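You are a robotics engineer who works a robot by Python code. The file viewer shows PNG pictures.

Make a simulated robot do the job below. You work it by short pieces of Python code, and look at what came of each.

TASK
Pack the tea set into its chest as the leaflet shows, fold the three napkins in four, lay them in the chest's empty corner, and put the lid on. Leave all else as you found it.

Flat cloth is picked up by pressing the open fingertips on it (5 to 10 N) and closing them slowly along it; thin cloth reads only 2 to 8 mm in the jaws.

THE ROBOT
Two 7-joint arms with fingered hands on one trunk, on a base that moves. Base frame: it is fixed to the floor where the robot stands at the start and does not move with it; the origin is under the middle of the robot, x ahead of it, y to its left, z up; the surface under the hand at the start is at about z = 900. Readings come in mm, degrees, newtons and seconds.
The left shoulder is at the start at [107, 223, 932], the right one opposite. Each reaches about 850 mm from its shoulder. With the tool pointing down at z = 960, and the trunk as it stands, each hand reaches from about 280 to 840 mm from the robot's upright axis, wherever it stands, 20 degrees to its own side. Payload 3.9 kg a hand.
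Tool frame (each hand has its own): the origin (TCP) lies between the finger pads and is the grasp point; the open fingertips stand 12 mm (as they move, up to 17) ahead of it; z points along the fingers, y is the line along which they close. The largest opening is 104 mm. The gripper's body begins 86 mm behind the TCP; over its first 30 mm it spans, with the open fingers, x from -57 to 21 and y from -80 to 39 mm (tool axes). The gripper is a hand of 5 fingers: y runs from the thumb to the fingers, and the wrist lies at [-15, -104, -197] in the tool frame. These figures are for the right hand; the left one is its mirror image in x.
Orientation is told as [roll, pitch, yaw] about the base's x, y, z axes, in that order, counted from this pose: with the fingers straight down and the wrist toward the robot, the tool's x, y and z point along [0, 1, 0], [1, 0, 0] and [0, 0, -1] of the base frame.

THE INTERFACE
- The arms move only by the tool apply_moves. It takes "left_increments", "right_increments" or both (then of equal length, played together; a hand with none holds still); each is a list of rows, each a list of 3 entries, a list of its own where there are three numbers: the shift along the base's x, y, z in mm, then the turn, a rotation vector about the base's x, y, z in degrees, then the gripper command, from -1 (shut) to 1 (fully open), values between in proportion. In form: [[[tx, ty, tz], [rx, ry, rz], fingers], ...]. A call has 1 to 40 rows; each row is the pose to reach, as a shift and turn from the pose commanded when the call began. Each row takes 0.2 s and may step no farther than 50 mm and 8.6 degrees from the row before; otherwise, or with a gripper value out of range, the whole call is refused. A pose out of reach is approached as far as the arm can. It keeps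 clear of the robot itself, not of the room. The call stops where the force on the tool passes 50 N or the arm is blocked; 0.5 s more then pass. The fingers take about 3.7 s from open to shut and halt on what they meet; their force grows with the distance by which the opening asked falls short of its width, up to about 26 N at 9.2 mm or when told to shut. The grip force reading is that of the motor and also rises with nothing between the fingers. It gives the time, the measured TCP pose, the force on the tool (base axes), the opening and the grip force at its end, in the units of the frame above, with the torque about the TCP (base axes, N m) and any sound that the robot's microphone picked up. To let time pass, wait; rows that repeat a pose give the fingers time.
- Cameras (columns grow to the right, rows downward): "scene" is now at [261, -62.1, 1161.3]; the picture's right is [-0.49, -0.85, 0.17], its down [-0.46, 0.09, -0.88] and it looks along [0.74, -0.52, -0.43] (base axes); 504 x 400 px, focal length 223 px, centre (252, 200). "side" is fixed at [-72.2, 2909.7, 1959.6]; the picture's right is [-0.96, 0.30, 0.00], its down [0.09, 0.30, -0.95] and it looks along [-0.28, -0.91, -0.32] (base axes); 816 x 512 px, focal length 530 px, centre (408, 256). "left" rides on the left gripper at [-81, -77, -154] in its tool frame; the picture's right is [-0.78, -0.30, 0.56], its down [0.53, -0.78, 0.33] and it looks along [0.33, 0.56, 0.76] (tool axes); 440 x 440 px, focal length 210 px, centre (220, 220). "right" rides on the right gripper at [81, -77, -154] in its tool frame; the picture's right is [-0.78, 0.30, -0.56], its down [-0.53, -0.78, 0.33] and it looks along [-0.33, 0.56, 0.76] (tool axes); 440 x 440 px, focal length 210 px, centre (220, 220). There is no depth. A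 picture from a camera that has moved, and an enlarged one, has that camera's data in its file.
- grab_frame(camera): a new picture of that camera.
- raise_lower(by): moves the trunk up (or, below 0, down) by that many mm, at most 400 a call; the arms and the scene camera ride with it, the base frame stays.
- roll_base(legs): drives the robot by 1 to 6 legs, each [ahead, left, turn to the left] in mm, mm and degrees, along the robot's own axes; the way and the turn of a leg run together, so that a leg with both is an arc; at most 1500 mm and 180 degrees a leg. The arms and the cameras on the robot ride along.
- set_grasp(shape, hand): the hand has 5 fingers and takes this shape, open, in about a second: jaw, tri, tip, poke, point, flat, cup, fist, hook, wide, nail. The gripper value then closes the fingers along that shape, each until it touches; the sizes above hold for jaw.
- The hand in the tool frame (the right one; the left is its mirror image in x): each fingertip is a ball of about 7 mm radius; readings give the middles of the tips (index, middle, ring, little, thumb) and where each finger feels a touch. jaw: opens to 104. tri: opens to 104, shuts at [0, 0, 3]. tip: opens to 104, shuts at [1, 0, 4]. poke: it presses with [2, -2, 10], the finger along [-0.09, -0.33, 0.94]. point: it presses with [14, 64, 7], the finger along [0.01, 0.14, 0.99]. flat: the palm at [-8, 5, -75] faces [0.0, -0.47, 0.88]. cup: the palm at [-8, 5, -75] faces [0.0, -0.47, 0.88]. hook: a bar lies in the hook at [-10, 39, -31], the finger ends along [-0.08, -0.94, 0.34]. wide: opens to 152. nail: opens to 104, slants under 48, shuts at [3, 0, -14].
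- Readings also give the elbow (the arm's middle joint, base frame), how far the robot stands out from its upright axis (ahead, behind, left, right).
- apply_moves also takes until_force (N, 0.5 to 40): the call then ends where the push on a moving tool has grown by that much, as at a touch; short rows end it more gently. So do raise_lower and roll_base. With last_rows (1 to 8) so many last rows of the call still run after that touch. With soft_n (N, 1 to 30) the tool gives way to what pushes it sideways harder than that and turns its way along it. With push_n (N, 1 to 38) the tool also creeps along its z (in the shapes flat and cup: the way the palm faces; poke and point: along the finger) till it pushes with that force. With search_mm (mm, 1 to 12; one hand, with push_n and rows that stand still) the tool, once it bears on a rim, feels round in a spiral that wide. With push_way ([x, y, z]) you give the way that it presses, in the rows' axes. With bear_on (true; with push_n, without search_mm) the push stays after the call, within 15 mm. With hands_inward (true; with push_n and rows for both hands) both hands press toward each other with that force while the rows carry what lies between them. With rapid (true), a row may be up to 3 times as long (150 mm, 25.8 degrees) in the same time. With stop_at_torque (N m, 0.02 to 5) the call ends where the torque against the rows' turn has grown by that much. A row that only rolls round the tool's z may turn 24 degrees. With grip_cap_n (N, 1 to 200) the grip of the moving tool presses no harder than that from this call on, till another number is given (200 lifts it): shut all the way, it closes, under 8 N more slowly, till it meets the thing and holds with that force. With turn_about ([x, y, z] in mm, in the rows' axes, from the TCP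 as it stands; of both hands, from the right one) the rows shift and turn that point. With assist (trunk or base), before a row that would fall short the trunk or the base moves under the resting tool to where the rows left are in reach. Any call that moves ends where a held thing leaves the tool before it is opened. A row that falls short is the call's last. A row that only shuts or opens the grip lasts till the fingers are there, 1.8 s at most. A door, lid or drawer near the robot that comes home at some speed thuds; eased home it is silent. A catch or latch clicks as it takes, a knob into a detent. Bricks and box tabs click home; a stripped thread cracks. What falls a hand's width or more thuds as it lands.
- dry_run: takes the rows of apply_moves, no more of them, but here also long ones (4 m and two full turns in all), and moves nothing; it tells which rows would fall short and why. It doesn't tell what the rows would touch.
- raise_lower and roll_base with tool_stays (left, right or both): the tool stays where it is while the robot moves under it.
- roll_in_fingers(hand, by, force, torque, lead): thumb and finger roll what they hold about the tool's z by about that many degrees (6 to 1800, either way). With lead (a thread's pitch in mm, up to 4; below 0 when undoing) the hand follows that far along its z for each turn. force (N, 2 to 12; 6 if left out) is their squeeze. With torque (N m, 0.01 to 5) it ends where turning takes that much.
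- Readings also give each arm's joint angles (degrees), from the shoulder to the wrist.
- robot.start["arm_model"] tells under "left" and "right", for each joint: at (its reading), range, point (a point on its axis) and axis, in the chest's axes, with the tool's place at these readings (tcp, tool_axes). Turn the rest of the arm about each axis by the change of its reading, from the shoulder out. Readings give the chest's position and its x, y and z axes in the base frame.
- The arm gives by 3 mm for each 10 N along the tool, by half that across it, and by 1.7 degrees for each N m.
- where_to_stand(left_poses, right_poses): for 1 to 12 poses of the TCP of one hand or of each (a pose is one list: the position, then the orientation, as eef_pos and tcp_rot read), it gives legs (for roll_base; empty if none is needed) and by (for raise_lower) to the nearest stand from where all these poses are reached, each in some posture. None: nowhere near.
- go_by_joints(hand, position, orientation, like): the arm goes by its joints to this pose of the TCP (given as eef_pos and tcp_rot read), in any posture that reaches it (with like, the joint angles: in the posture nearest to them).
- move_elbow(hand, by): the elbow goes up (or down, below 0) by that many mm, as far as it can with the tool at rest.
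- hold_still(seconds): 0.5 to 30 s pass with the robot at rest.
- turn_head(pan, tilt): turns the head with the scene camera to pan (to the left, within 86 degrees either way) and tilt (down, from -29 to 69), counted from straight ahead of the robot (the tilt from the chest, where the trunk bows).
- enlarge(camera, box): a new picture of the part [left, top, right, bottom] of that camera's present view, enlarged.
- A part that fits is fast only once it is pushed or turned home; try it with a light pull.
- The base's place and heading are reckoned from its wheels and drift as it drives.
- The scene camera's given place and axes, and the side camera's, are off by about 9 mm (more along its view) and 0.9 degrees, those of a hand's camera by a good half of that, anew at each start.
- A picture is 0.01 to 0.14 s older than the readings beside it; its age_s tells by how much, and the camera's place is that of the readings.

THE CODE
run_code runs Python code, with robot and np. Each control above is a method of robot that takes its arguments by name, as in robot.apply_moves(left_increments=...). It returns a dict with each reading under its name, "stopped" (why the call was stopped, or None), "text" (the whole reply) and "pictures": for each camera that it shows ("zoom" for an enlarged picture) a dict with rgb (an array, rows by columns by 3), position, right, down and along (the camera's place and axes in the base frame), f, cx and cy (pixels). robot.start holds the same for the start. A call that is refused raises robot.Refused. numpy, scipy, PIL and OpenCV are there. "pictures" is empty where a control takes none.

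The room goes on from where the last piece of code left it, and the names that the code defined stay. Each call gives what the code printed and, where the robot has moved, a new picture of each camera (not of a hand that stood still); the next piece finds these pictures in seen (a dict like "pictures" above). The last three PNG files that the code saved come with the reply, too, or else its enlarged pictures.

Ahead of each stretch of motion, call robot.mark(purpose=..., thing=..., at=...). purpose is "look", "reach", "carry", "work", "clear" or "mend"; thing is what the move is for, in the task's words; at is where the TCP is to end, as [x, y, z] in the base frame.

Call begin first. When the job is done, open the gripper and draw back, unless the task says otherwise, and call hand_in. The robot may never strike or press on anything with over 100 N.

Request:
begin()

```text
The code runs in /workdir/runs/start0.
time: 0.0
left_eef_pos: [519.5, -30.8, 1130.2]
left_tcp_rot: [0.1, 0.0, 0.0]
left_ft_force: [0.0, 0.0, 0.0]
left_ft_torque: [0.0, 0.0, 0.0]
left_width: 103.7
left_grip_force: 0.1
left_shape: jaw
left_fingertips: [[-5.4, 58.1, 2.7], [11.6, 59.5, 4.7], [27.9, 59.4, 0.0], [44.0, 57.1, -18.8], [0.5, -59.3, 1.9]]
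left_joint angles: [156.2, 5.9, -80.4, 64.9, -85.7, 103.3, -119.5]
left_elbow: [331.0, 237.0, 1171.0]
right_eef_pos: [321.9, -386.7, 1117.9]
right_tcp_rot: [0.1, 0.0, 0.1]
right_ft_force: [0.0, 0.0, 0.0]
right_ft_torque: [0.0, 0.0, 0.0]
right_width: 103.7
right_grip_force: 0.1
right_shape: jaw
right_fingertips: [[5.8, 58.0, 3.3], [-10.9, 58.8, 4.5], [-27.5, 58.6, 0.0], [-42.8, 57.2, -20.1], [-0.5, -59.2, 1.3]]
right_joint angles: [51.5, 125.5, 21.7, 99.9, 127.4, -96.4, 20.5]
right_elbow: [20.0, -486.0, 1109.0]
trunk travel left (down, up): [-77.0, 314.0]
robot x, y, heading: [1.5, -0.2, -0.2]
stands out: [600.0, 450.0, 300.0, 570.0]
chest position: [66.7, -5.5, 945.9]
chest axes: [[0.9408, 0.002, -0.3389], [0.0, 1.0, 0.0058], [0.3389, -0.0055, 0.9408]]
head pan, tilt: [-31.7, 8.9]
at 0 s; pictures: scene, right, left, side
```

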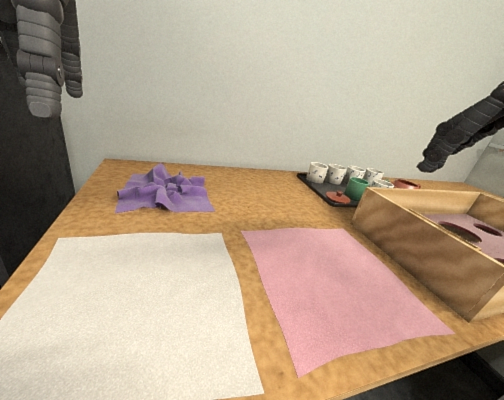

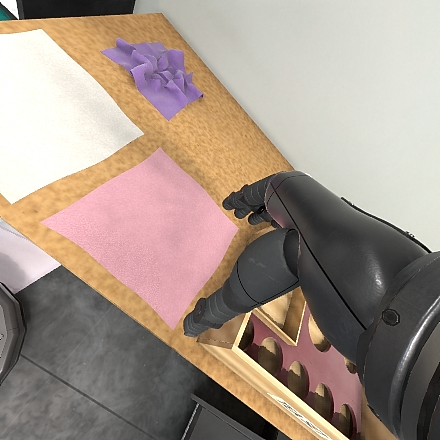

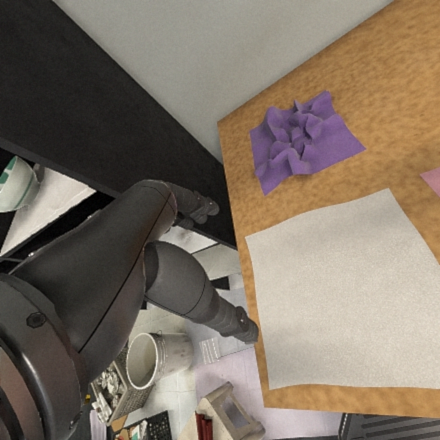

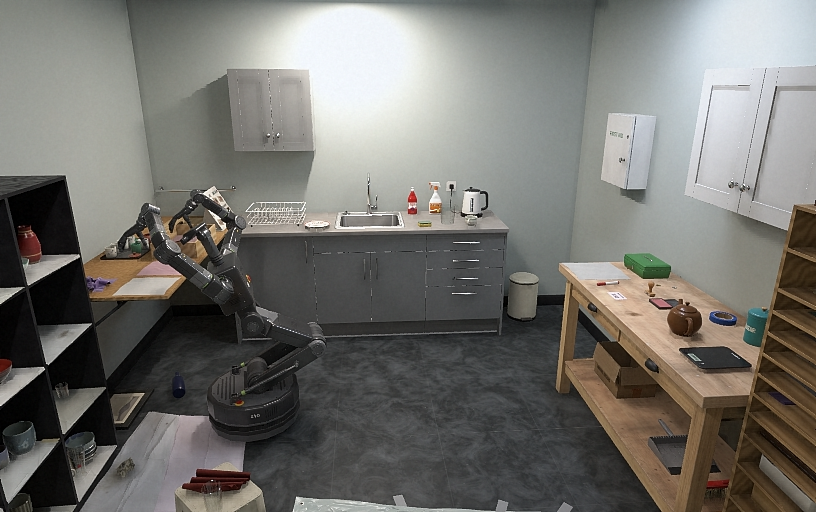

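```python
import numpy as np, json, time
from PIL import Image
print(robot.start.keys())
print(robot.start['text'])
for k,v in robot.start['pictures'].items():
    print(k,{a:(np.round(b,3).tolist() if a!='rgb' else b.shape) for a,b in v.items()})
print(robot.start['arm_model'])
r=robot.enlarge(camera='side',box=[70,170,270,320]); print(r['text'])
r=robot.enlarge(camera='scene',box=[280,130,504,330]); print(r['text'])
r=robot.enlarge(camera='right',box=[180,260,380,440]); print(r['text'])
```

```text
dict_keys(['stopped', 'text', 'time', 'left_eef_pos', 'left_tcp_rot', 'left_ft_force', 'left_ft_torque', 'left_width', 'left_grip_force', 'left_shape', 'left_fingertips', 'left_joint angles', 'left_elbow', 'right_eef_pos', 'right_tcp_rot', 'right_ft_force', 'right_ft_torque', 'right_width', 'right_grip_force', 'right_shape', 'right_fingertips', 'right_joint angles', 'right_elbow', 'trunk travel left (down, up)', 'robot x, y, heading', 'stands out', 'chest position', 'chest axes', 'head pan, tilt', 'pictures', 'arm_model'])
time: 0.0
left_eef_pos: [519.5, -30.8, 1130.2]
left_tcp_rot: [0.1, 0.0, 0.0]
left_ft_force: [0.0, 0.0, 0.0]
left_ft_torque: [0.0, 0.0, 0.0]
left_width: 103.7
left_grip_force: 0.1
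left_shape: jaw
left_fingertips: [[-5.4, 58.1, 2.7], [11.6, 59.5, 4.7], [27.9, 59.4, 0.0], [44.0, 57.1, -18.8], [0.5, -59.3, 1.9]]
left_joint angles: [156.2, 5.9, -80.4, 64.9, -85.7, 103.3, -119.5]
left_elbow: [331.0, 237.0, 1171.0]
right_eef_pos: [321.9, -386.7, 1117.9]
right_tcp_rot: [0.1, 0.0, 0.1]
right_ft_force: [0.0, 0.0, 0.0]
right_ft_torque: [0.0, 0.0, 0.0]
right_width: 103.7
right_grip_force: 0.1
right_shape: jaw
right_fingertips: [[5.8, 58.0, 3.3], [-10.9, 58.8, 4.5], [-27.5, 58.6, 0.0], [-42.8, 57.2, -20.1], [-0.5, -59.2, 1.3]]
right_joint angles: [51.5, 125.5, 21.7, 99.9, 127.4, -96.4, 20.5]
right_elbow: [20.0, -486.0, 1109.0]
trunk travel left (down, up): [-77.0, 314.0]
robot x, y, heading: [1.5, -0.2, -0.2]
stands out: [600.0, 450.0, 300.0, 570.0]
chest position: [66.7, -5.5, 945.9]
chest axes: [[0.9408, 0.002, -0.3389], [0.0, 1.0, 0.0058], [0.3389, -0.0055, 0.9408]]
head pan, tilt: [-31.7, 8.9]
scene {'position': [261.0, -62.1, 1161.3], 'right': [-0.494, -0.852, 0.173], 'down': [-0.459, 0.086, -0.884], 'along': [0.739, -0.516, -0.434], 'f': 222.9, 'cx': 252.0, 'cy': 200.0, 'age_s': 0.044, 'rgb': (400, 504, 3)}
right {'position': [245.1, -305.3, 1271.4], 'right': [0.296, -0.776, 0.557], 'down': [-0.776, -0.535, -0.334], 'along': [0.557, -0.334, -0.761], 'f': 209.9, 'cx': 220.0, 'cy': 220.0, 'age_s': 0.036, 'rgb': (440, 440, 3)}
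left {'position': [442.4, -112.5, 1283.6], 'right': [-0.296, -0.776, -0.557], 'down': [-0.776, 0.535, -0.334], 'along': [0.557, 0.334, -0.761], 'f': 209.9, 'cx': 220.0, 'cy': 220.0, 'age_s': 0.047, 'rgb': (440, 440, 3)}
side {'position': [-72.2, 2909.7, 1959.6], 'right': [-0.955, 0.296, 0.0], 'down': [0.093, 0.301, -0.949], 'along': [-0.281, -0.906, -0.315], 'f': 530.5, 'cx': 408.0, 'cy': 256.0, 'age_s': 0.093, 'rgb': (512, 816, 3)}
{'left': {'at': [156.22, 5.87, -80.45, 64.88, -85.75, 103.25, -119.5], 'range': [[-66.0, 170.0], [-23.0, 147.0], [-147.0, 147.0], [2.0, 144.0], [-164.0, 164.0], [-115.0, 115.0], [-172.0, 172.0]], 'point': [[42.5, 159.0, -0.3], [42.6, 228.5, -0.6], [82.3, 238.9, 88.7], [172.5, 243.8, 300.4], [187.5, 172.5, 367.2], [201.7, -0.6, 477.2], [247.7, -1.0, 447.0]], 'axis': [[-0.002, -1.0, 0.0055], [-0.9141, 0.004, 0.4054], [-0.4035, -0.1064, -0.9088], [0.908, -0.169, -0.3834], [-0.0692, 0.842, -0.5351], [0.4794, 0.4985, 0.7223], [-0.8357, 0.008, 0.5491]], 'slides': [False, False, False, False, False, False, False], 'tcp': [366.5, -17.6, 326.9], 'tool_axes': [[0.0029, 0.9999, -0.0102], [0.9415, 0.0007, 0.337], [0.3369, -0.0106, -0.9415]]}, 'right': {'at': [51.5, 125.47, 21.72, 99.91, 127.43, -96.45, 20.5], 'range': [[-66.0, 170.0], [-23.0, 147.0], [-147.0, 147.0], [2.0, 144.0], [-164.0, 164.0], [-115.0, 115.0], [-172.0, 172.0]], 'point': [[41.9, -148.1, 1.4], [41.7, -217.6, 1.8], [-3.0, -297.4, 37.8], [-100.4, -479.1, 140.2], [-67.7, -459.9, 231.5], [18.3, -386.8, 403.4], [64.3, -387.2, 373.1]], 'axis': [[-0.002, -1.0, 0.0055], [-0.6244, -0.003, -0.7811], [-0.4548, -0.8116, 0.3668], [-0.821, 0.5416, 0.1803], [0.4181, 0.3555, 0.8359], [0.1904, -0.9341, 0.302], [0.8356, -0.0073, -0.5492]], 'slides': [False, False, False, False, False, False, False], 'tcp':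 [183.1, -373.7, 252.7], 'tool_axes': [[0.0021, 0.9999, -0.01], [0.9416, 0.0014, 0.3368], [0.3368, -0.0102, -0.9415]]}}
3.41 times; it has an f, cx and cy of its own
2.00 times; it has an f, cx and cy of its own
2.20 times; it has an f, cx and cy of its own
at 0 s; pictures: 002_zoom.png, 003_zoom.png, 004_zoom.png
```

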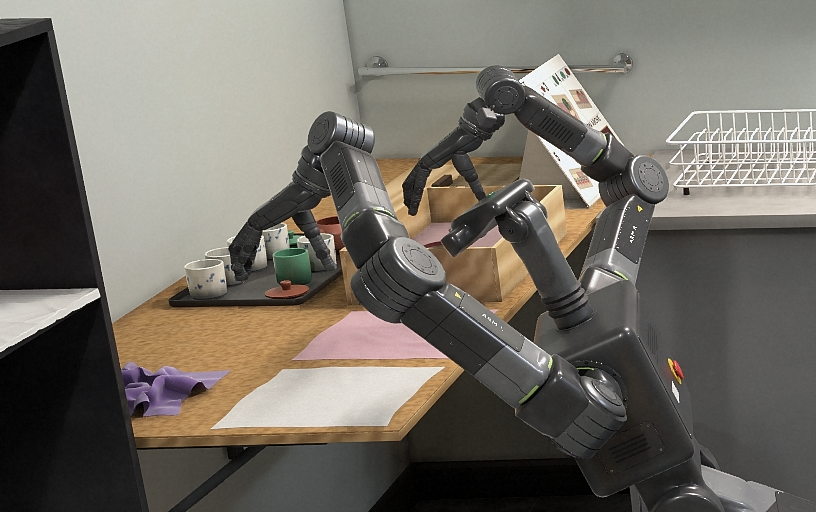

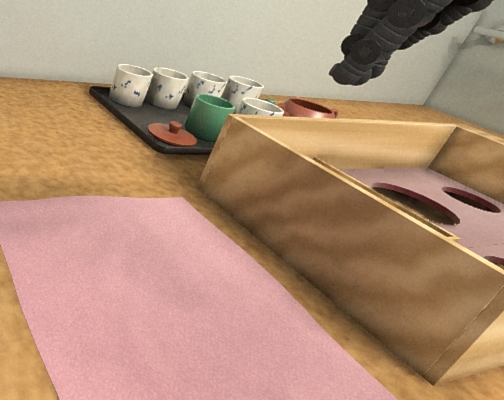

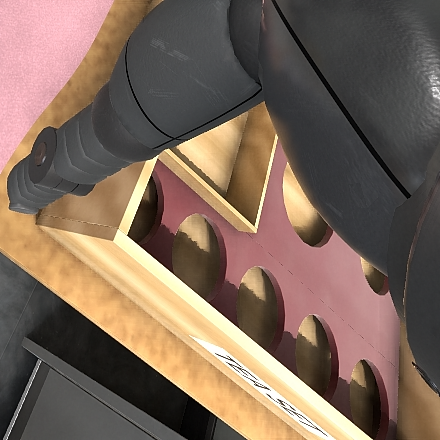

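```python
r=robot.enlarge(camera='side',box=[180,175,250,235]); print(r['text'])
robot.mark(purpose='look',thing='leaflet and chest',at=[321.9,-386.7,1117.9])
r=robot.turn_head(pan=-70,tilt=8); print(r['text'])
```

```text
8.53 times; it has an f, cx and cy of its own
time: 1.4
left_eef_pos: [519.2, -30.9, 1130.2]
left_tcp_rot: [0.1, -0.1, 0.0]
left_ft_force: [0.1, 0.0, -0.2]
left_ft_torque: [0.0, -0.01, 0.0]
left_width: 103.7
left_grip_force: 0.1
left_shape: jaw
left_fingertips: [[-5.4, 58.1, 2.7], [11.6, 59.5, 4.7], [27.9, 59.4, 0.0], [44.0, 57.1, -18.8], [0.5, -59.3, 1.9]]
left_joint angles: [156.3, 5.9, -80.5, 64.9, -85.8, 103.3, -119.5]
left_elbow: [331.0, 237.0, 1172.0]
right_eef_pos: [321.7, -386.3, 1117.5]
right_tcp_rot: [0.1, -0.1, 0.1]
right_ft_force: [0.0, 0.0, -0.1]
right_ft_torque: [0.0, -0.01, -0.01]
right_width: 103.7
right_grip_force: 0.0
right_shape: jaw
right_fingertips: [[5.8, 58.0, 3.3], [-10.9, 58.8, 4.5], [-27.5, 58.6, 0.0], [-42.8, 57.2, -20.1], [-0.5, -59.2, 1.3]]
right_joint angles: [51.6, 125.4, 21.7, 100.1, 127.4, -96.4, 20.6]
right_elbow: [20.0, -486.0, 1109.0]
trunk travel left (down, up): [-77.0, 314.0]
robot x, y, heading: [1.5, -0.2, -0.2]
stands out: [600.0, 450.0, 300.0, 570.0]
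chest position: [66.6, -5.5, 945.9]
chest axes: [[0.9408, 0.002, -0.3388], [0.0, 1.0, 0.0058], [0.3388, -0.0055, 0.9408]]
head pan, tilt: [-69.9, 8.0]
at 1 s; pictures: scene, side, 005_zoom.png
```

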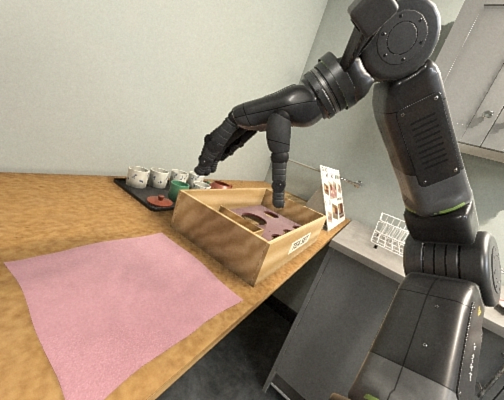

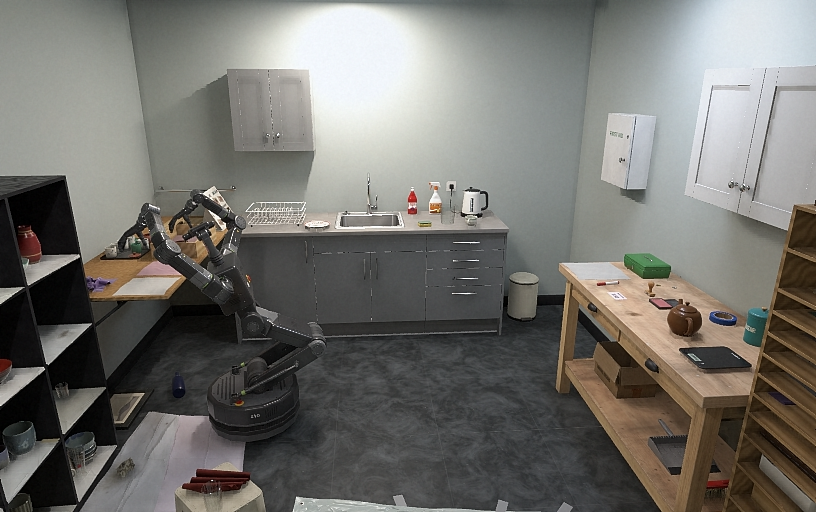

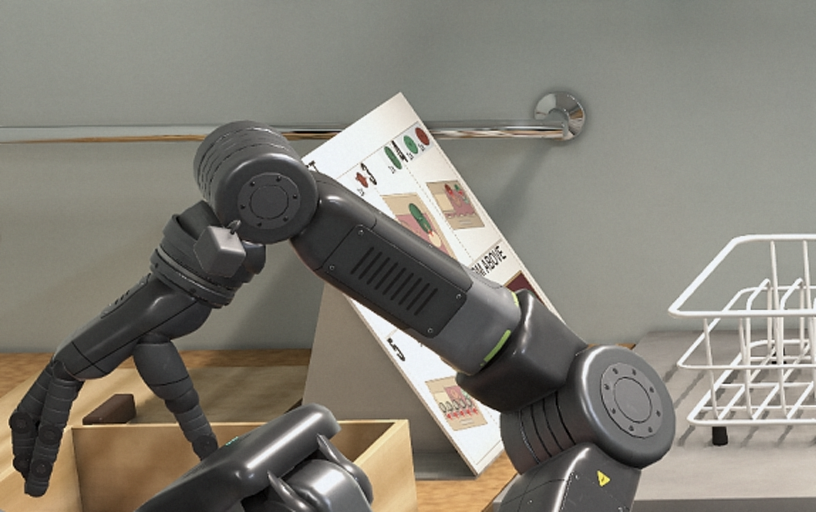

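```python
def cam_print(p):
    print({a:(np.round(b,3).tolist() if a!='rgb' else b.shape) for a,b in p.items()})
S1=seen['scene']; cam_print(S1)
r=robot.enlarge(camera='scene',box=[290,155,380,240]); print(r['text'])
r=robot.enlarge(camera='scene',box=[110,150,240,220]); print(r['text'])
r=robot.enlarge(camera='scene',box=[165,170,345,300]); print(r['text'])
```

```text
{'position': [211.1, -105.8, 1180.7], 'right': [-0.884, -0.345, 0.316], 'down': [-0.381, 0.136, -0.915], 'along': [0.273, -0.928, -0.252], 'f': 222.9, 'cx': 252.0, 'cy': 200.0, 'age_s': 0.028, 'rgb': (400, 504, 3)}
4.71 times; it has an f, cx and cy of its own
3.88 times; it has an f, cx and cy of its own
2.80 times; it has an f, cx and cy of its own
at 1 s; pictures: 008_zoom.png, 009_zoom.png, 010_zoom.png
```

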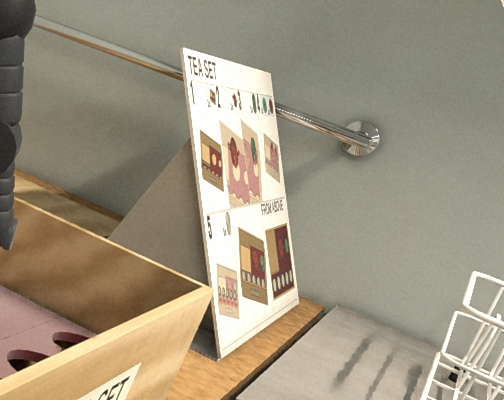

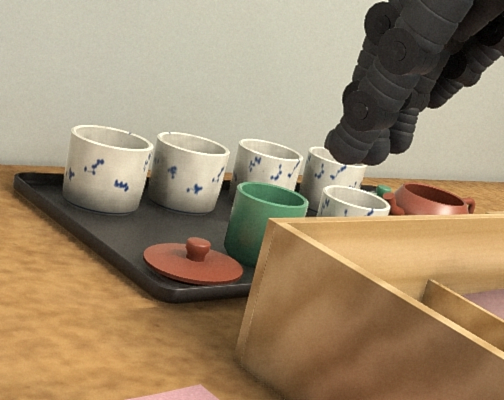

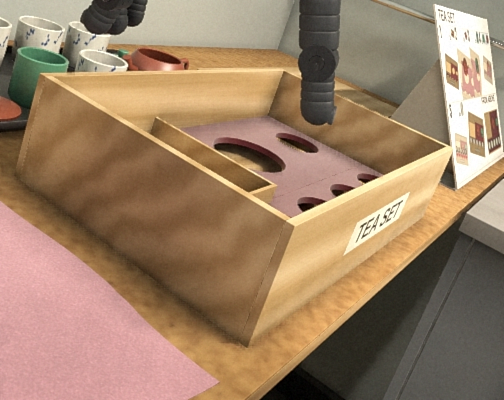

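```python
def ray(p,u,v):
    d=np.array(p['along'])+np.array(p['right'])*(u-p['cx'])/p['f']+np.array(p['down'])*(v-p['cy'])/p['f']
    return np.array(p['position'],float), d/np.linalg.norm(d)
def hit(p,u,v,z=900):
    o,d=ray(p,u,v); t=(z-o[2])/d[2]; return o+t*d
def proj(p,X):
    d=np.array(X,float)-np.array(p['position']); w=d@np.array(p['along'])
    return np.array([p['cx']+p['f']*(d@np.array(p['right']))/w, p['cy']+p['f']*(d@np.array(p['down']))/w])
def tri(obs):
    A=np.zeros((3,3)); b=np.zeros(3); R=[]
    for p,u,v in obs:
        o,d=ray(p,u,v); M=np.eye(3)-np.outer(d,d); A+=M; b+=M@o; R.append((o,M))
    X=np.linalg.solve(A,b)
    return X,[float(np.linalg.norm(M@(X-o))) for o,M in R]
np.set_printoptions(precision=1,suppress=True,linewidth=150)
P0=robot.start['pictures']; S0=P0['scene']; R0=P0['right']; L0=P0['left']; SD=P0['side']
print('pink corners')
print(tri([(S0,241,231),(R0,160,148),(S1,4,262)]))
print(tri([(S0,345,228),(R0,239,226),(S1,161,233)]))
print(tri([(S0,455,334),(R0,175,331),(S1,243,301)]))
print(tri([(S0,299,377),(R0,41,222)]))
print('white')
print(tri([(S0,222,233),(R0,144,133),(L0,388,188)]))
print(tri([(S0,58,238),(R0,41,29),(L0,246,236)]))
print('table corner',tri([(S0,105,159),(R0,162,13),(L0,218,122)]), hit(L0,264,406))
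print('chest near-left bottom',hit(S1,253,293),hit(S0,475,320), 'top',tri([(S1,269,249),(R0,234,367)]))
print('chest far-left bottom',hit(S1,171,232),hit(S0,352,226))
print('leaflet bottom',hit(S1,329,231),hit(S1,345,219))
print('table edge',hit(S1,150,399),hit(S1,254,309),hit(S1,351,221))
print('side: table', hit(SD,168,297),hit(SD,240,222))
print('counter', hit(SD,240,232,900),hit(SD,509,229,900), 'floor', hit(SD,240,341,0),hit(SD,501,334,0))
print('shelf', hit(SD,121,433,0))
```

```text
pink corners
(array([ 582.7, -272. ,  902.7]), [2.1028902271663377, 0.6890857271059365, 2.3743775355241987])
(array([ 516. , -512.5,  912.6]), [5.603248000320969, 7.074169148325323, 4.781499540970859])
(array([ 269.2, -463.8,  898.1]), [4.110268037165023, 5.193587139135417, 2.3775022999938558])
(array([ 328.9, -209.7,  903.6]), [4.378763225163749, 4.378763225163796])
white
(array([ 585.1, -231.9,  905.9]), [2.3119275200253764, 2.0579075050468645, 1.2223634448651974])
(array([649.8,  19. , 898.6]), [4.61808793020947, 1.4195436878269105, 5.957183138324355])
table corner (array([1029.8,  -47.9,  902.2]), [6.129225470989242, 1.0994608659657823, 6.473547222681303]) [379.3  98.6 900. ]
chest near-left bottom [ 259.9 -493.4  900. ] [ 260.2 -531.1  900. ] top (array([ 260.9, -531.7,  984.3]), [6.135192550114726, 6.1351925501145885])
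chest far-left bottom [ 514.8 -547.1  900. ] [ 525.  -567.7  900. ]
leaflet bottom [  122.2 -1175.1   900. ] [   29.  -1608.8   900. ]
table edge [ 289.1 -255.9  900. ] [ 242.8 -454.3  900. ] [   -9.8 -1622.6   900. ]
side: table [359.3 134.9 900. ] [   -8.1 -1339.1   900. ]
counter [   -5.5 -1037.8   900. ] [-1929.7  -527.4   900. ] floor [   80.1 -1083.9     0. ] [-1946.3  -582.9     0. ]
shelf [755.2 -87.6   0. ]
at 1 s; pictures: none, as the robot has not moved
```

```python
import cv2
def save(img,name):
    Image.fromarray(np.ascontiguousarray(img)).save(name)
def zoom(cam,box):
    r=robot.enlarge(camera=cam,box=[int(b) for b in box]); return r['pictures']['zoom']
zl=zoom('left',[230,70,380,210]); zr=zoom('right',[90,20,220,140])
z=zoom('scene',[305,160,365,235])
save(np.hstack([cv2.resize(zl['rgb'],None,fx=1.6,fy=1.6),cv2.resize(zr['rgb'],None,fx=1.6,fy=1.6)]),'a.png')
save(cv2.resize(z['rgb'],None,fx=2,fy=2,interpolation=cv2.INTER_CUBIC),'b.png')
cam_print(z)
```

```text
{'position': [211.1, -105.8, 1180.7], 'right': [-0.884, -0.345, 0.316], 'down': [-0.381, 0.136, -0.915], 'along': [0.273, -0.928, -0.252], 'f': 1188.7, 'cx': -190.7, 'cy': 213.3, 'age_s': 0.028, 'rgb': (400, 504, 3)}
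at 1 s; pictures: a.png, b.png
```

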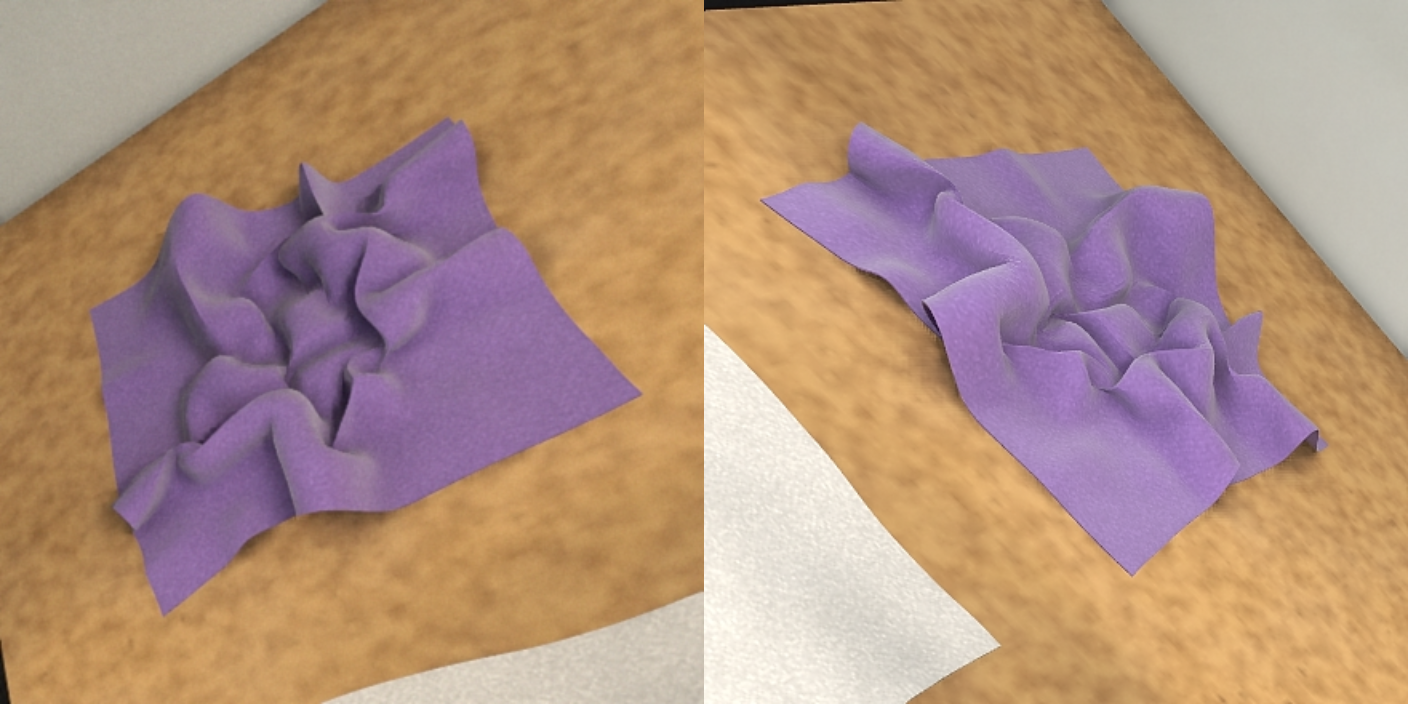

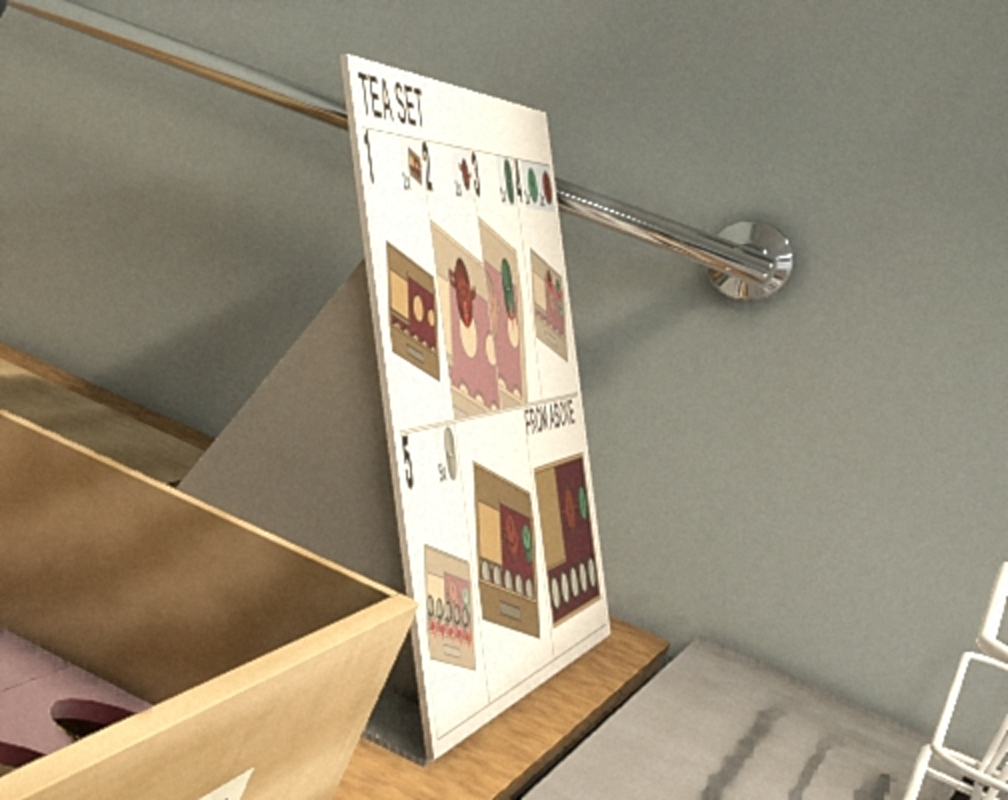

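```python
z=zoom('side',[100,260,380,450]); save(z['rgb'],'a.png')
print('bottle',hit(SD,179,392,0))
print('tray near-left',hit(S1,155,210,903),'far-left',hit(S1,114,181,903))
print(tri([(S1,155,209),(S0,352,206)]),tri([(S1,114,179),(S0,298,174)]))
```

```text
bottle [ 472.1 -449.3    0. ]
tray near-left [ 623.7 -603.6  903. ] far-left [ 850.8 -651.1  903. ]
(array([ 444.6, -387.3, 1024.3]), [0.9418018643275018, 0.9418018643274454]) (array([ 780. , -589.8,  940. ]), [0.17627481360979405, 0.17627481360960476])
at 1 s; pictures: a.png
```

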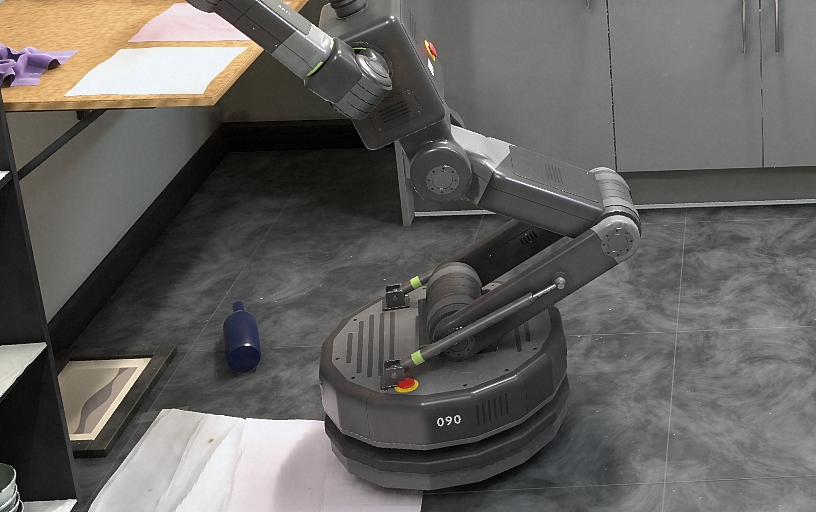

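```python
def show(r,hands=('left','right'),extra=()):
    print('t',r['time'],'stopped',r['stopped'])
    for h in hands:
        print(' ',h,'pos',r[h+'_eef_pos'],'rot',r[h+'_tcp_rot'],'F',r[h+'_ft_force'],'T',r[h+'_ft_torque'],'w',r[h+'_width'],'g',r[h+'_grip_force'],r[h+'_shape'],'elbow',r[h+'_elbow'],'J',r[h+'_joint angles'])
    known=set(robot.start.keys())
    for k in r:
        if k not in known: print('  ',k,':',r[k])
    for k in extra: print('  ',k,':',r[k])
EX=('trunk travel left (down, up)','robot x, y, heading','stands out','chest position','chest axes','head pan, tilt')
robot.mark(purpose='reach',thing='tea set and chest',at=[320,-740,1370])
r=robot.raise_lower(by=240); show(r,extra=EX)
```

```text
t 5.0 stopped None
  left pos [520.3, -31.3, 1369.3] rot [-0.1, -0.1, 0.1] F [0.0, 0.0, -0.3] T [-0.02, -0.03, 0.0] w 103.7 g 0.0 jaw elbow [268.0, 206.0, 1412.0] J [130.8, 0.4, -84.5, 49.0, -91.5, 95.6, -131.1]
  right pos [322.1, -386.9, 1356.3] rot [-0.2, -0.1, 0.1] F [-0.1, 0.0, -0.3] T [0.0, -0.05, -0.02] w 103.7 g 0.0 jaw elbow [-16.0, -487.0, 1394.0] J [16.1, 124.8, 25.8, 98.3, 121.3, -85.3, 21.1]
   trunk travel left (down, up) : [-317.0, 74.0]
   robot x, y, heading : [1.5, -0.2, -0.2]
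   stands out : [600.0, 360.0, 270.0, 570.0]
   chest position : [-27.8, -7.1, 1202.7]
   chest axes : [[0.9998, 0.0001, -0.0182], [0.0, 1.0, 0.0059], [0.0182, -0.0059, 0.9998]]
   head pan, tilt : [-69.9, 8.0]
at 5 s; pictures: scene, right, left, side
```

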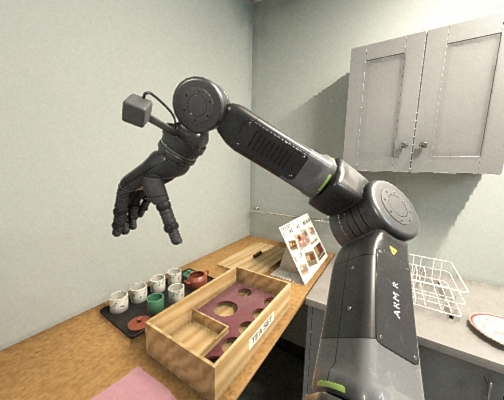

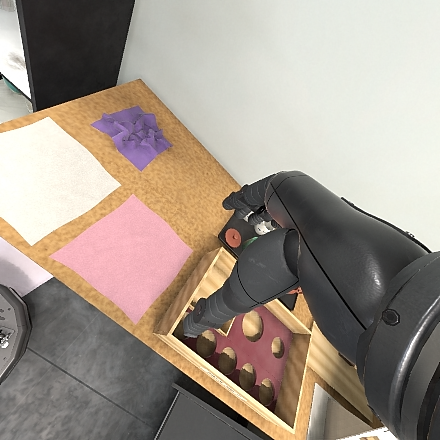

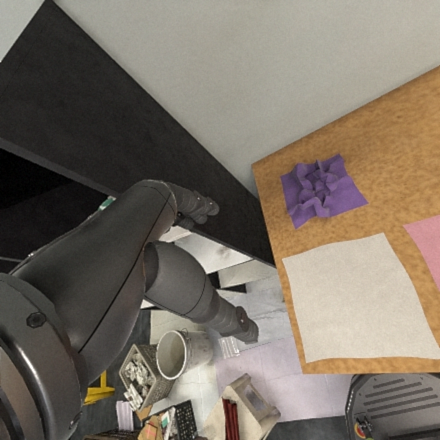

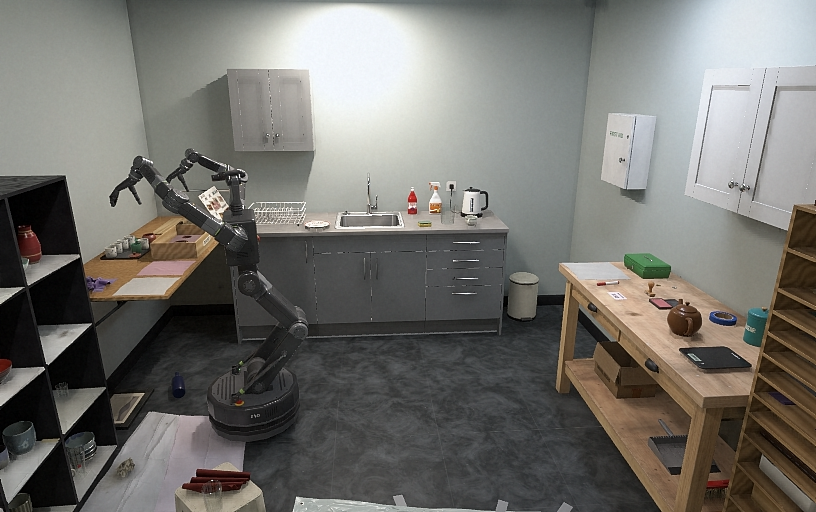

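```python
S2=seen['scene']; R2=seen['right']; L2=seen['left']; cam_print(S2)
z2a=zoom('scene',[270,205,340,290]); z2b=zoom('scene',[95,255,225,345]); z2c=zoom('scene',[135,255,305,400])
save(cv2.resize(z2a['rgb'],None,fx=2,fy=2,interpolation=cv2.INTER_CUBIC),'a.png')
save(cv2.resize(z2b['rgb'],None,fx=2,fy=2,interpolation=cv2.INTER_CUBIC),'b.png')
save(cv2.resize(z2c['rgb'],None,fx=2,fy=2,interpolation=cv2.INTER_CUBIC),'c.png')
```

```text
{'position': [33.2, -107.6, 1471.4], 'right': [-0.939, -0.343, 0.015], 'down': [-0.066, 0.137, -0.988], 'along': [0.337, -0.929, -0.151], 'f': 222.9, 'cx': 252.0, 'cy': 200.0, 'age_s': 0.031, 'rgb': (400, 504, 3)}
at 5 s; pictures: a.png, b.png, c.png
```

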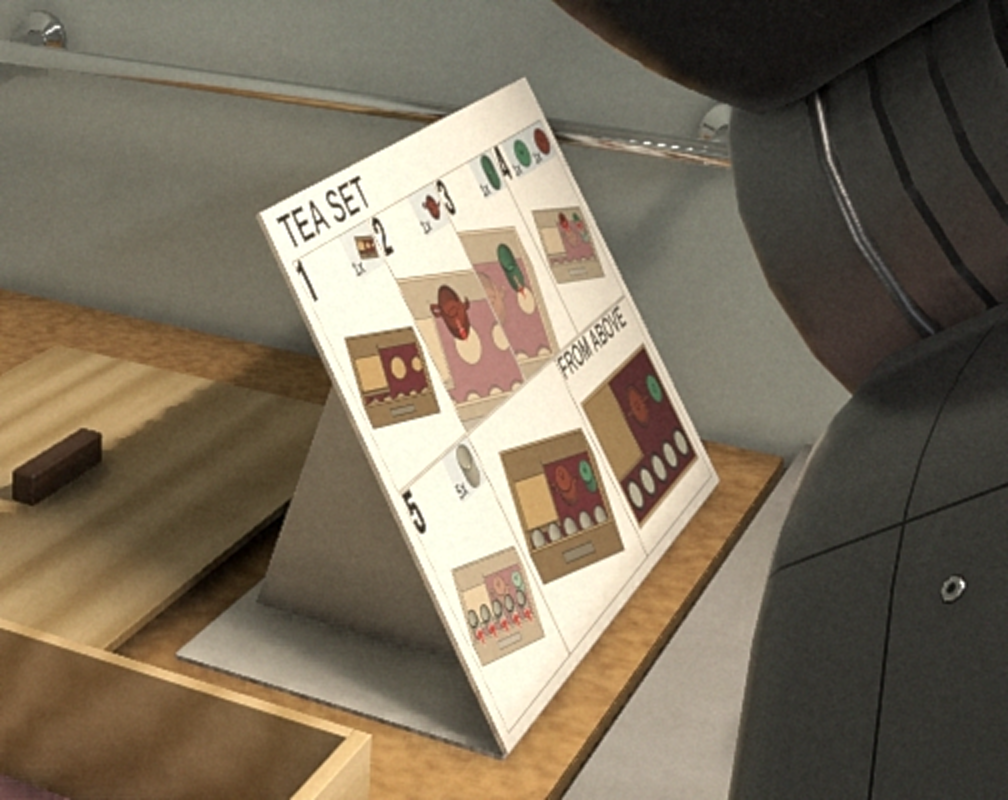

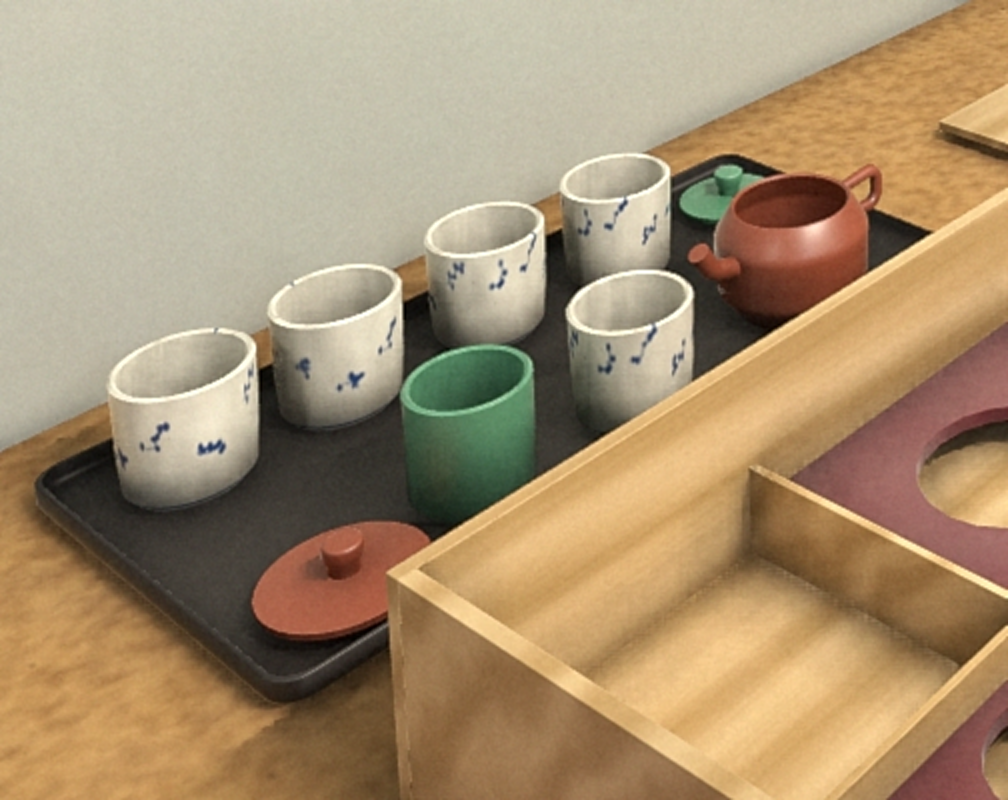

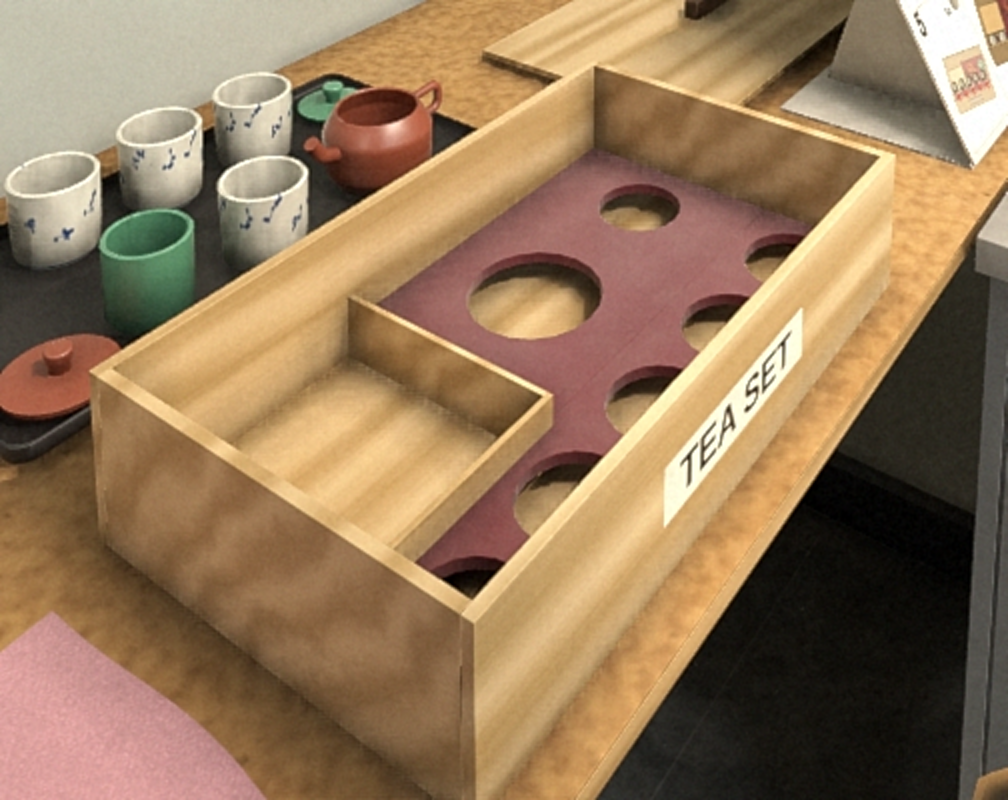

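```python
def up(p,k):
    q=dict(p); q['f']=p['f']*k; q['cx']=p['cx']*k; q['cy']=p['cy']*k; return q
A=up(z2a,2);B=up(z2b,2);C=up(z2c,2)
zr2=zoom('right',[140,220,340,440]); save(cv2.resize(zr2['rgb'],None,fx=2,fy=2,interpolation=cv2.INTER_CUBIC),'a.png')
for n,(u,v) in dict(NL=(473,622),FL=(90,372),FR=(596,65),NR=(896,156)).items():
    print(n,hit(C,u,v,995))
print('FL bottom',hit(C,101,543,900))
print('edge',hit(C,555,799),hit(C,1007,178),hit(A,781,457))
print('edge R2',hit(R2,0,233),hit(R2,270,439), 'L2',hit(L2,302,373),hit(L2,439,374),hit(L2,251,163))
for n,(u,v) in dict(c1=(183,365),c2=(335,295),c3=(485,228),c4=(615,176),c5=(630,297),g=(468,380),pot=(790,201)).items():
    print(n,hit(B,u,v,960))
print('lids',hit(B,341,580,912),hit(B,728,200,912))
print('chest lid',hit(C,483,54,908),hit(A,60,346,908),hit(A,57,467,930))
print('leaflet',hit(A,507,755),hit(A,718,483),hit(A,178,657))
```

```text
NL [ 270.  -515.2  995. ]
FL [ 543.9 -575.5  995. ]
FR [  439.1 -1025.7   995. ]
NR [ 169.5 -970.3  995. ]
FL bottom [ 533.5 -566.   900. ]
edge [ 238.9 -531.7  900. ] [   99.7 -1141.3   900. ] [   -5.3 -1632.9   900. ]
edge R2 [ 334.4 -108.5  900. ] [ 131.6 -983.1  900. ] L2 [380.7 100.  900. ] [ 318.2 -147.1  900. ] [1044.4  -52.6  900. ]
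c1 [ 796.2 -689.9  960. ]
c2 [ 779. -768.  960.]
c3 [ 757.5 -855.7  960. ]
c4 [ 730.5 -937.1  960. ]
c5 [ 629.4 -825.   960. ]
g [ 653.6 -731.9  960. ]
pot [ 610.8 -949.9  960. ]
lids [ 649.4 -646.1  912. ] [  704.  -1014.9   912. ]
chest lid [  632.3 -1173.    908. ] [  536.7 -1636.7   908. ] [  443.4 -1352.3   930. ]
leaflet [  128.2 -1149.9   900. ] [   35.4 -1566.7   900. ] [  315.2 -1188.3   900. ]
at 5 s; pictures: a.png
```

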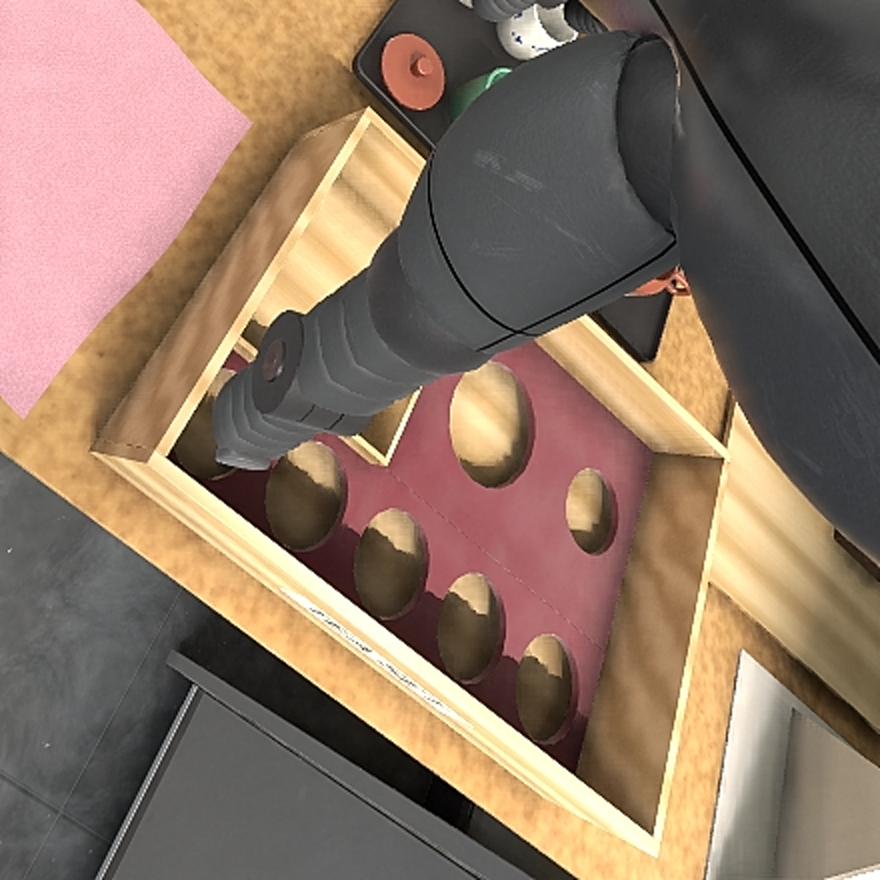

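```python
TH=np.radians(-13.0); O=np.array([381.,100.,0])
def Rz(a): return np.array([[np.cos(a),-np.sin(a),0],[np.sin(a),np.cos(a),0],[0,0,1]])
RT=Rz(TH)
def T2B(p): return O+RT@np.array(p,float)
def B2T(p): return RT.T@(np.array(p,float)-O)
X,e=tri([(S2,344,172),(SD,233,151)]); print('cab',B2T(X),e)
X,e=tri([(S2,307,299),(SD,239,231)]); print('counter',B2T(X),e)
print('counter floor',B2T(hit(SD,240,341,0)),B2T(hit(SD,501,334,0)))
print('shelf',B2T(hit(SD,121,433,0)),B2T(hit(L2,51,0,1500)))
def pose(u,v,z,yaw=0): return list(T2B([u,v,z]))+[0,0,yaw-13]
try:
    print(robot.where_to_stand(right_poses=[pose(582,-930,950),pose(582,-680,950),pose(85,-1030,950),pose(85,-860,950),pose(85,-680,950),pose(85,-1030,1060)])['text'])
except Exception as e: print(e)
```

```text
cab [  -56.9 -1502.7  1448.6] [2.667418120133072, 2.6674181201332434]
counter [  -84.8 -1103.2   939.3] [51.785300152618866, 51.78530015261881]
counter floor [  -26.9 -1221.2     0. ] [-2114.1 -1188.9     0. ]
shelf [406.8 -98.6   0. ] [-747.7 -628.2 1500. ]
legs: None
by: None
at 5 s; pictures: scene, side
```

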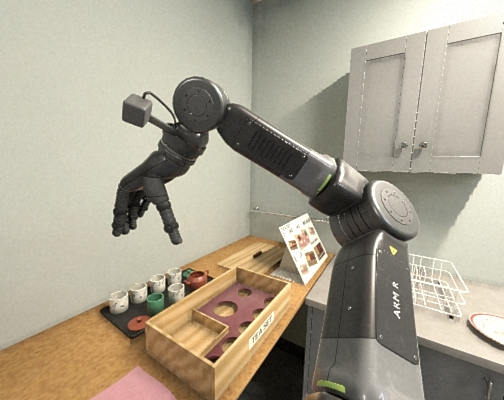

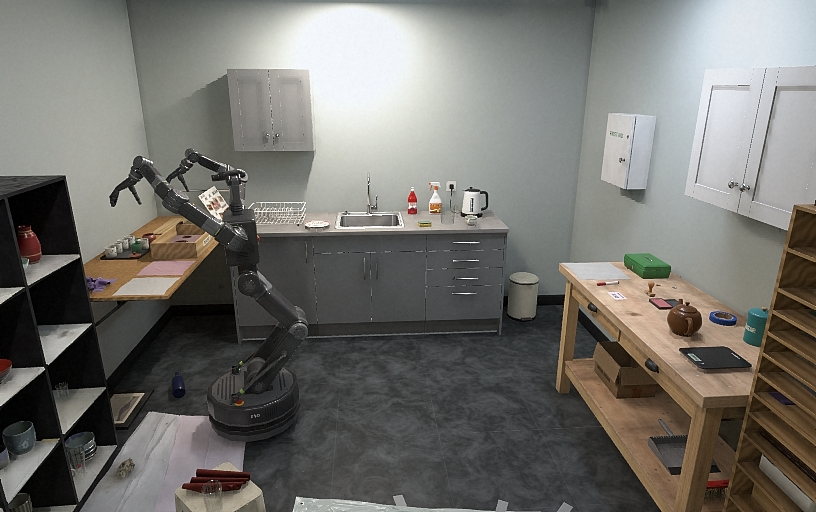

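```python
from scipy.spatial.transform import Rotation as Rot
from scipy.optimize import least_squares
AM=robot.start['arm_model']
def rotm(ax,a):
    ax=np.array(ax,float); ax/=np.linalg.norm(ax); K=np.array([[0,-ax[2],ax[1]],[ax[2],0,-ax[0]],[-ax[1],ax[0],0]])
    return np.eye(3)+np.sin(a)*K+(1-np.cos(a))*K@K
def fk(h,q,full=False):
    m=AM[h]; R=np.eye(3); t=np.zeros(3); pts=[]; axs=[]
    for i in range(7):
        p=np.array(m['point'][i]); pts.append(R@p+t); axs.append(R@np.array(m['axis'][i]))
        Ri=rotm(m['axis'][i],np.radians(q[i]-m['at'][i])); t=R@(p-Ri@p)+t; R=R@Ri
    P=R@np.array(m['tcp'])+t; Rt=R@np.array(m['tool_axes']).T
    return (P,Rt,np.array(pts),np.array(axs)) if full else (P,Rt)
RD=np.array([[0,1,0],[1,0,0],[0,0,-1.]]).T
def rpy2R(r): return Rot.from_euler('xyz',r,degrees=True).as_matrix()@RD
def R2rpy(R): return Rot.from_matrix(R@RD.T).as_euler('xyz',degrees=True)
def ik(h,P,R,q0,margin=3,it=80):
    lo,hi=np.array(AM[h]['range']).T; lo=lo+margin; hi=hi-margin; q=np.clip(np.array(q0,float),lo,hi)
    for k in range(it):
        p,r,pts,axs=fk(h,q,True)
        e=np.r_[P-p,200*Rot.from_matrix(R@r.T).as_rotvec()]
        if np.linalg.norm(e)<0.5: break
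        J=np.vstack([np.cross(axs,p-pts).T,200*axs.T])
        for _ in range(3):
            dq=J.T@np.linalg.solve(J@J.T+100*np.eye(6),e)
            bad=((q<=lo+1e-6)&(dq<0))|((q>=hi-1e-6)&(dq>0))
            if not bad.any(): break
            J[:,bad]=0
        dq=np.degrees(dq); dq*=min(1,12/max(1e-9,np.abs(dq).max())); q=np.clip(q+dq,lo,hi)
    return q,float(np.linalg.norm(e))
last=r
for h in ('left','right'):
    P,Rt,pts,axs=fk(h,r[h+'_joint angles'],True); Rc=np.array(r['chest axes']).T
    print(h,Rc@P+r['chest position'],r[h+'_eef_pos'],np.linalg.norm(pts[3]-pts[1]),np.linalg.norm(pts[5]-pts[3]),Rt.T@(pts[5]-P),Rt.T@(pts[6]-P))
# reach maps in chest frame for upright chest at z=1203
for h,sg in (('right',-1),('left',1)):
  for yaw in (0,30*-sg,-30*-sg,60*-sg):
    print(h,'yaw',yaw)
    for x in (900,850,800,750,700,600,500,400,350,300,250):
        row=''
        for y in (300,200,100,0,-100,-200,-300,-400):
            q,e=ik(h,np.array([x+28,y*-sg,950-1203.]),rpy2R([0,0,yaw]),[30,60,0,70,90,-60,0] if h=='right' else [30,60,0,70,-90,60,0])
            row+=' ok ' if e<2 else '%3d '%min(e,999)
        print(x,row)
  break
```

```text
left [ 522.7  -26.2 1369. ] [520.3, -31.3, 1369.3] 328.1908796859715 303.0547122850452 [  15.  -104.5 -197.2] [  15.   -71.4 -153.3]
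right [ 324.2 -381.2 1358.5] [322.1, -386.9, 1356.3] 328.22119092428215 303.12259005224956 [ -15.  -104.4 -197.3] [ -15.   -71.3 -153.2]
right yaw 0
900 321 232 180 154 141 131 142 160 
850 303 211 131 111  94  90  95 113 
800 182 191 104  69  46  42  49  69 
750 152  96  77  28  10   2   9  27 
700 130  66  20  ok  ok  ok  ok  ok 
600  98  21  ok  ok  ok  ok  ok  ok 
500  72  ok  ok  ok  ok  ok  ok  ok 
400  52  ok  ok  ok  ok  ok  ok  ok 
350  81  ok  ok  ok  ok   7  ok  ok 
300  68  ok  ok  ok  24  43  25  ok 
250  80   9  ok  ok  53  78  53   3 
right yaw 30
900 277 216 200 175 157 155 163 180 
850 280 196 152 121 112 108 117 134 
800 266 166 107  79  66  63  73  90 
750 140 144  63  36  22  22  33  51 
700 111  56  20  ok  ok  ok  ok  18 
600  69  ok  ok  ok  ok  ok  ok  ok 
500  39  ok  ok  ok  ok  ok  ok  ok 
400  26  ok  ok  ok  ok  ok  ok  ok 
350  25  ok  ok  ok  ok  ok  ok  ok 
300  43  ok  ok  ok  23  23  ok  ok 
250  57  ok  ok  19  57  55  19  ok 
right yaw -30
900 359 265 193 159 142 131 134 145 
850 354 252 164 120 100  88  91 102 
800 205 243 144  83  60  50  48  61 
750 178 121  74  45  23   9  10  20 
700 161  96  45  11  ok  ok  ok  ok 
600 136  58  ok  ok  ok  ok  ok  ok 
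500 108  27  ok  ok  ok  ok  ok  ok 
400 106  17  ok  ok  ok  ok  ok  ok 
350  94  19  ok  ok  ok  ok  ok  ok 
300  98  28  ok  ok  ok  32  35   4 
250 105  41  ok  ok  22  63  69  31 
right yaw 60
900 252 217 220 194 180 179 188 207 
850 215 207 174 150 137 136 144 167 
800 245 167 129 106  94  95 101 129 
750 232 130  86  60  54  55  68  92 
700 203 108  45  23  15  17  32  56 
600  61   6  ok  ok  ok  ok  ok  ok 
500  23  ok  ok  ok  ok  ok  ok  ok 
400  ok  ok  ok  ok  ok  ok  ok  ok 
350  ok  ok  ok  ok  ok  ok  ok  ok 
300  ok  ok  ok  ok  ok  ok  ok  ok 
250  ok  ok  ok   8  29  19  ok  ok
at 5 s; pictures: none, as the robot has not moved
```

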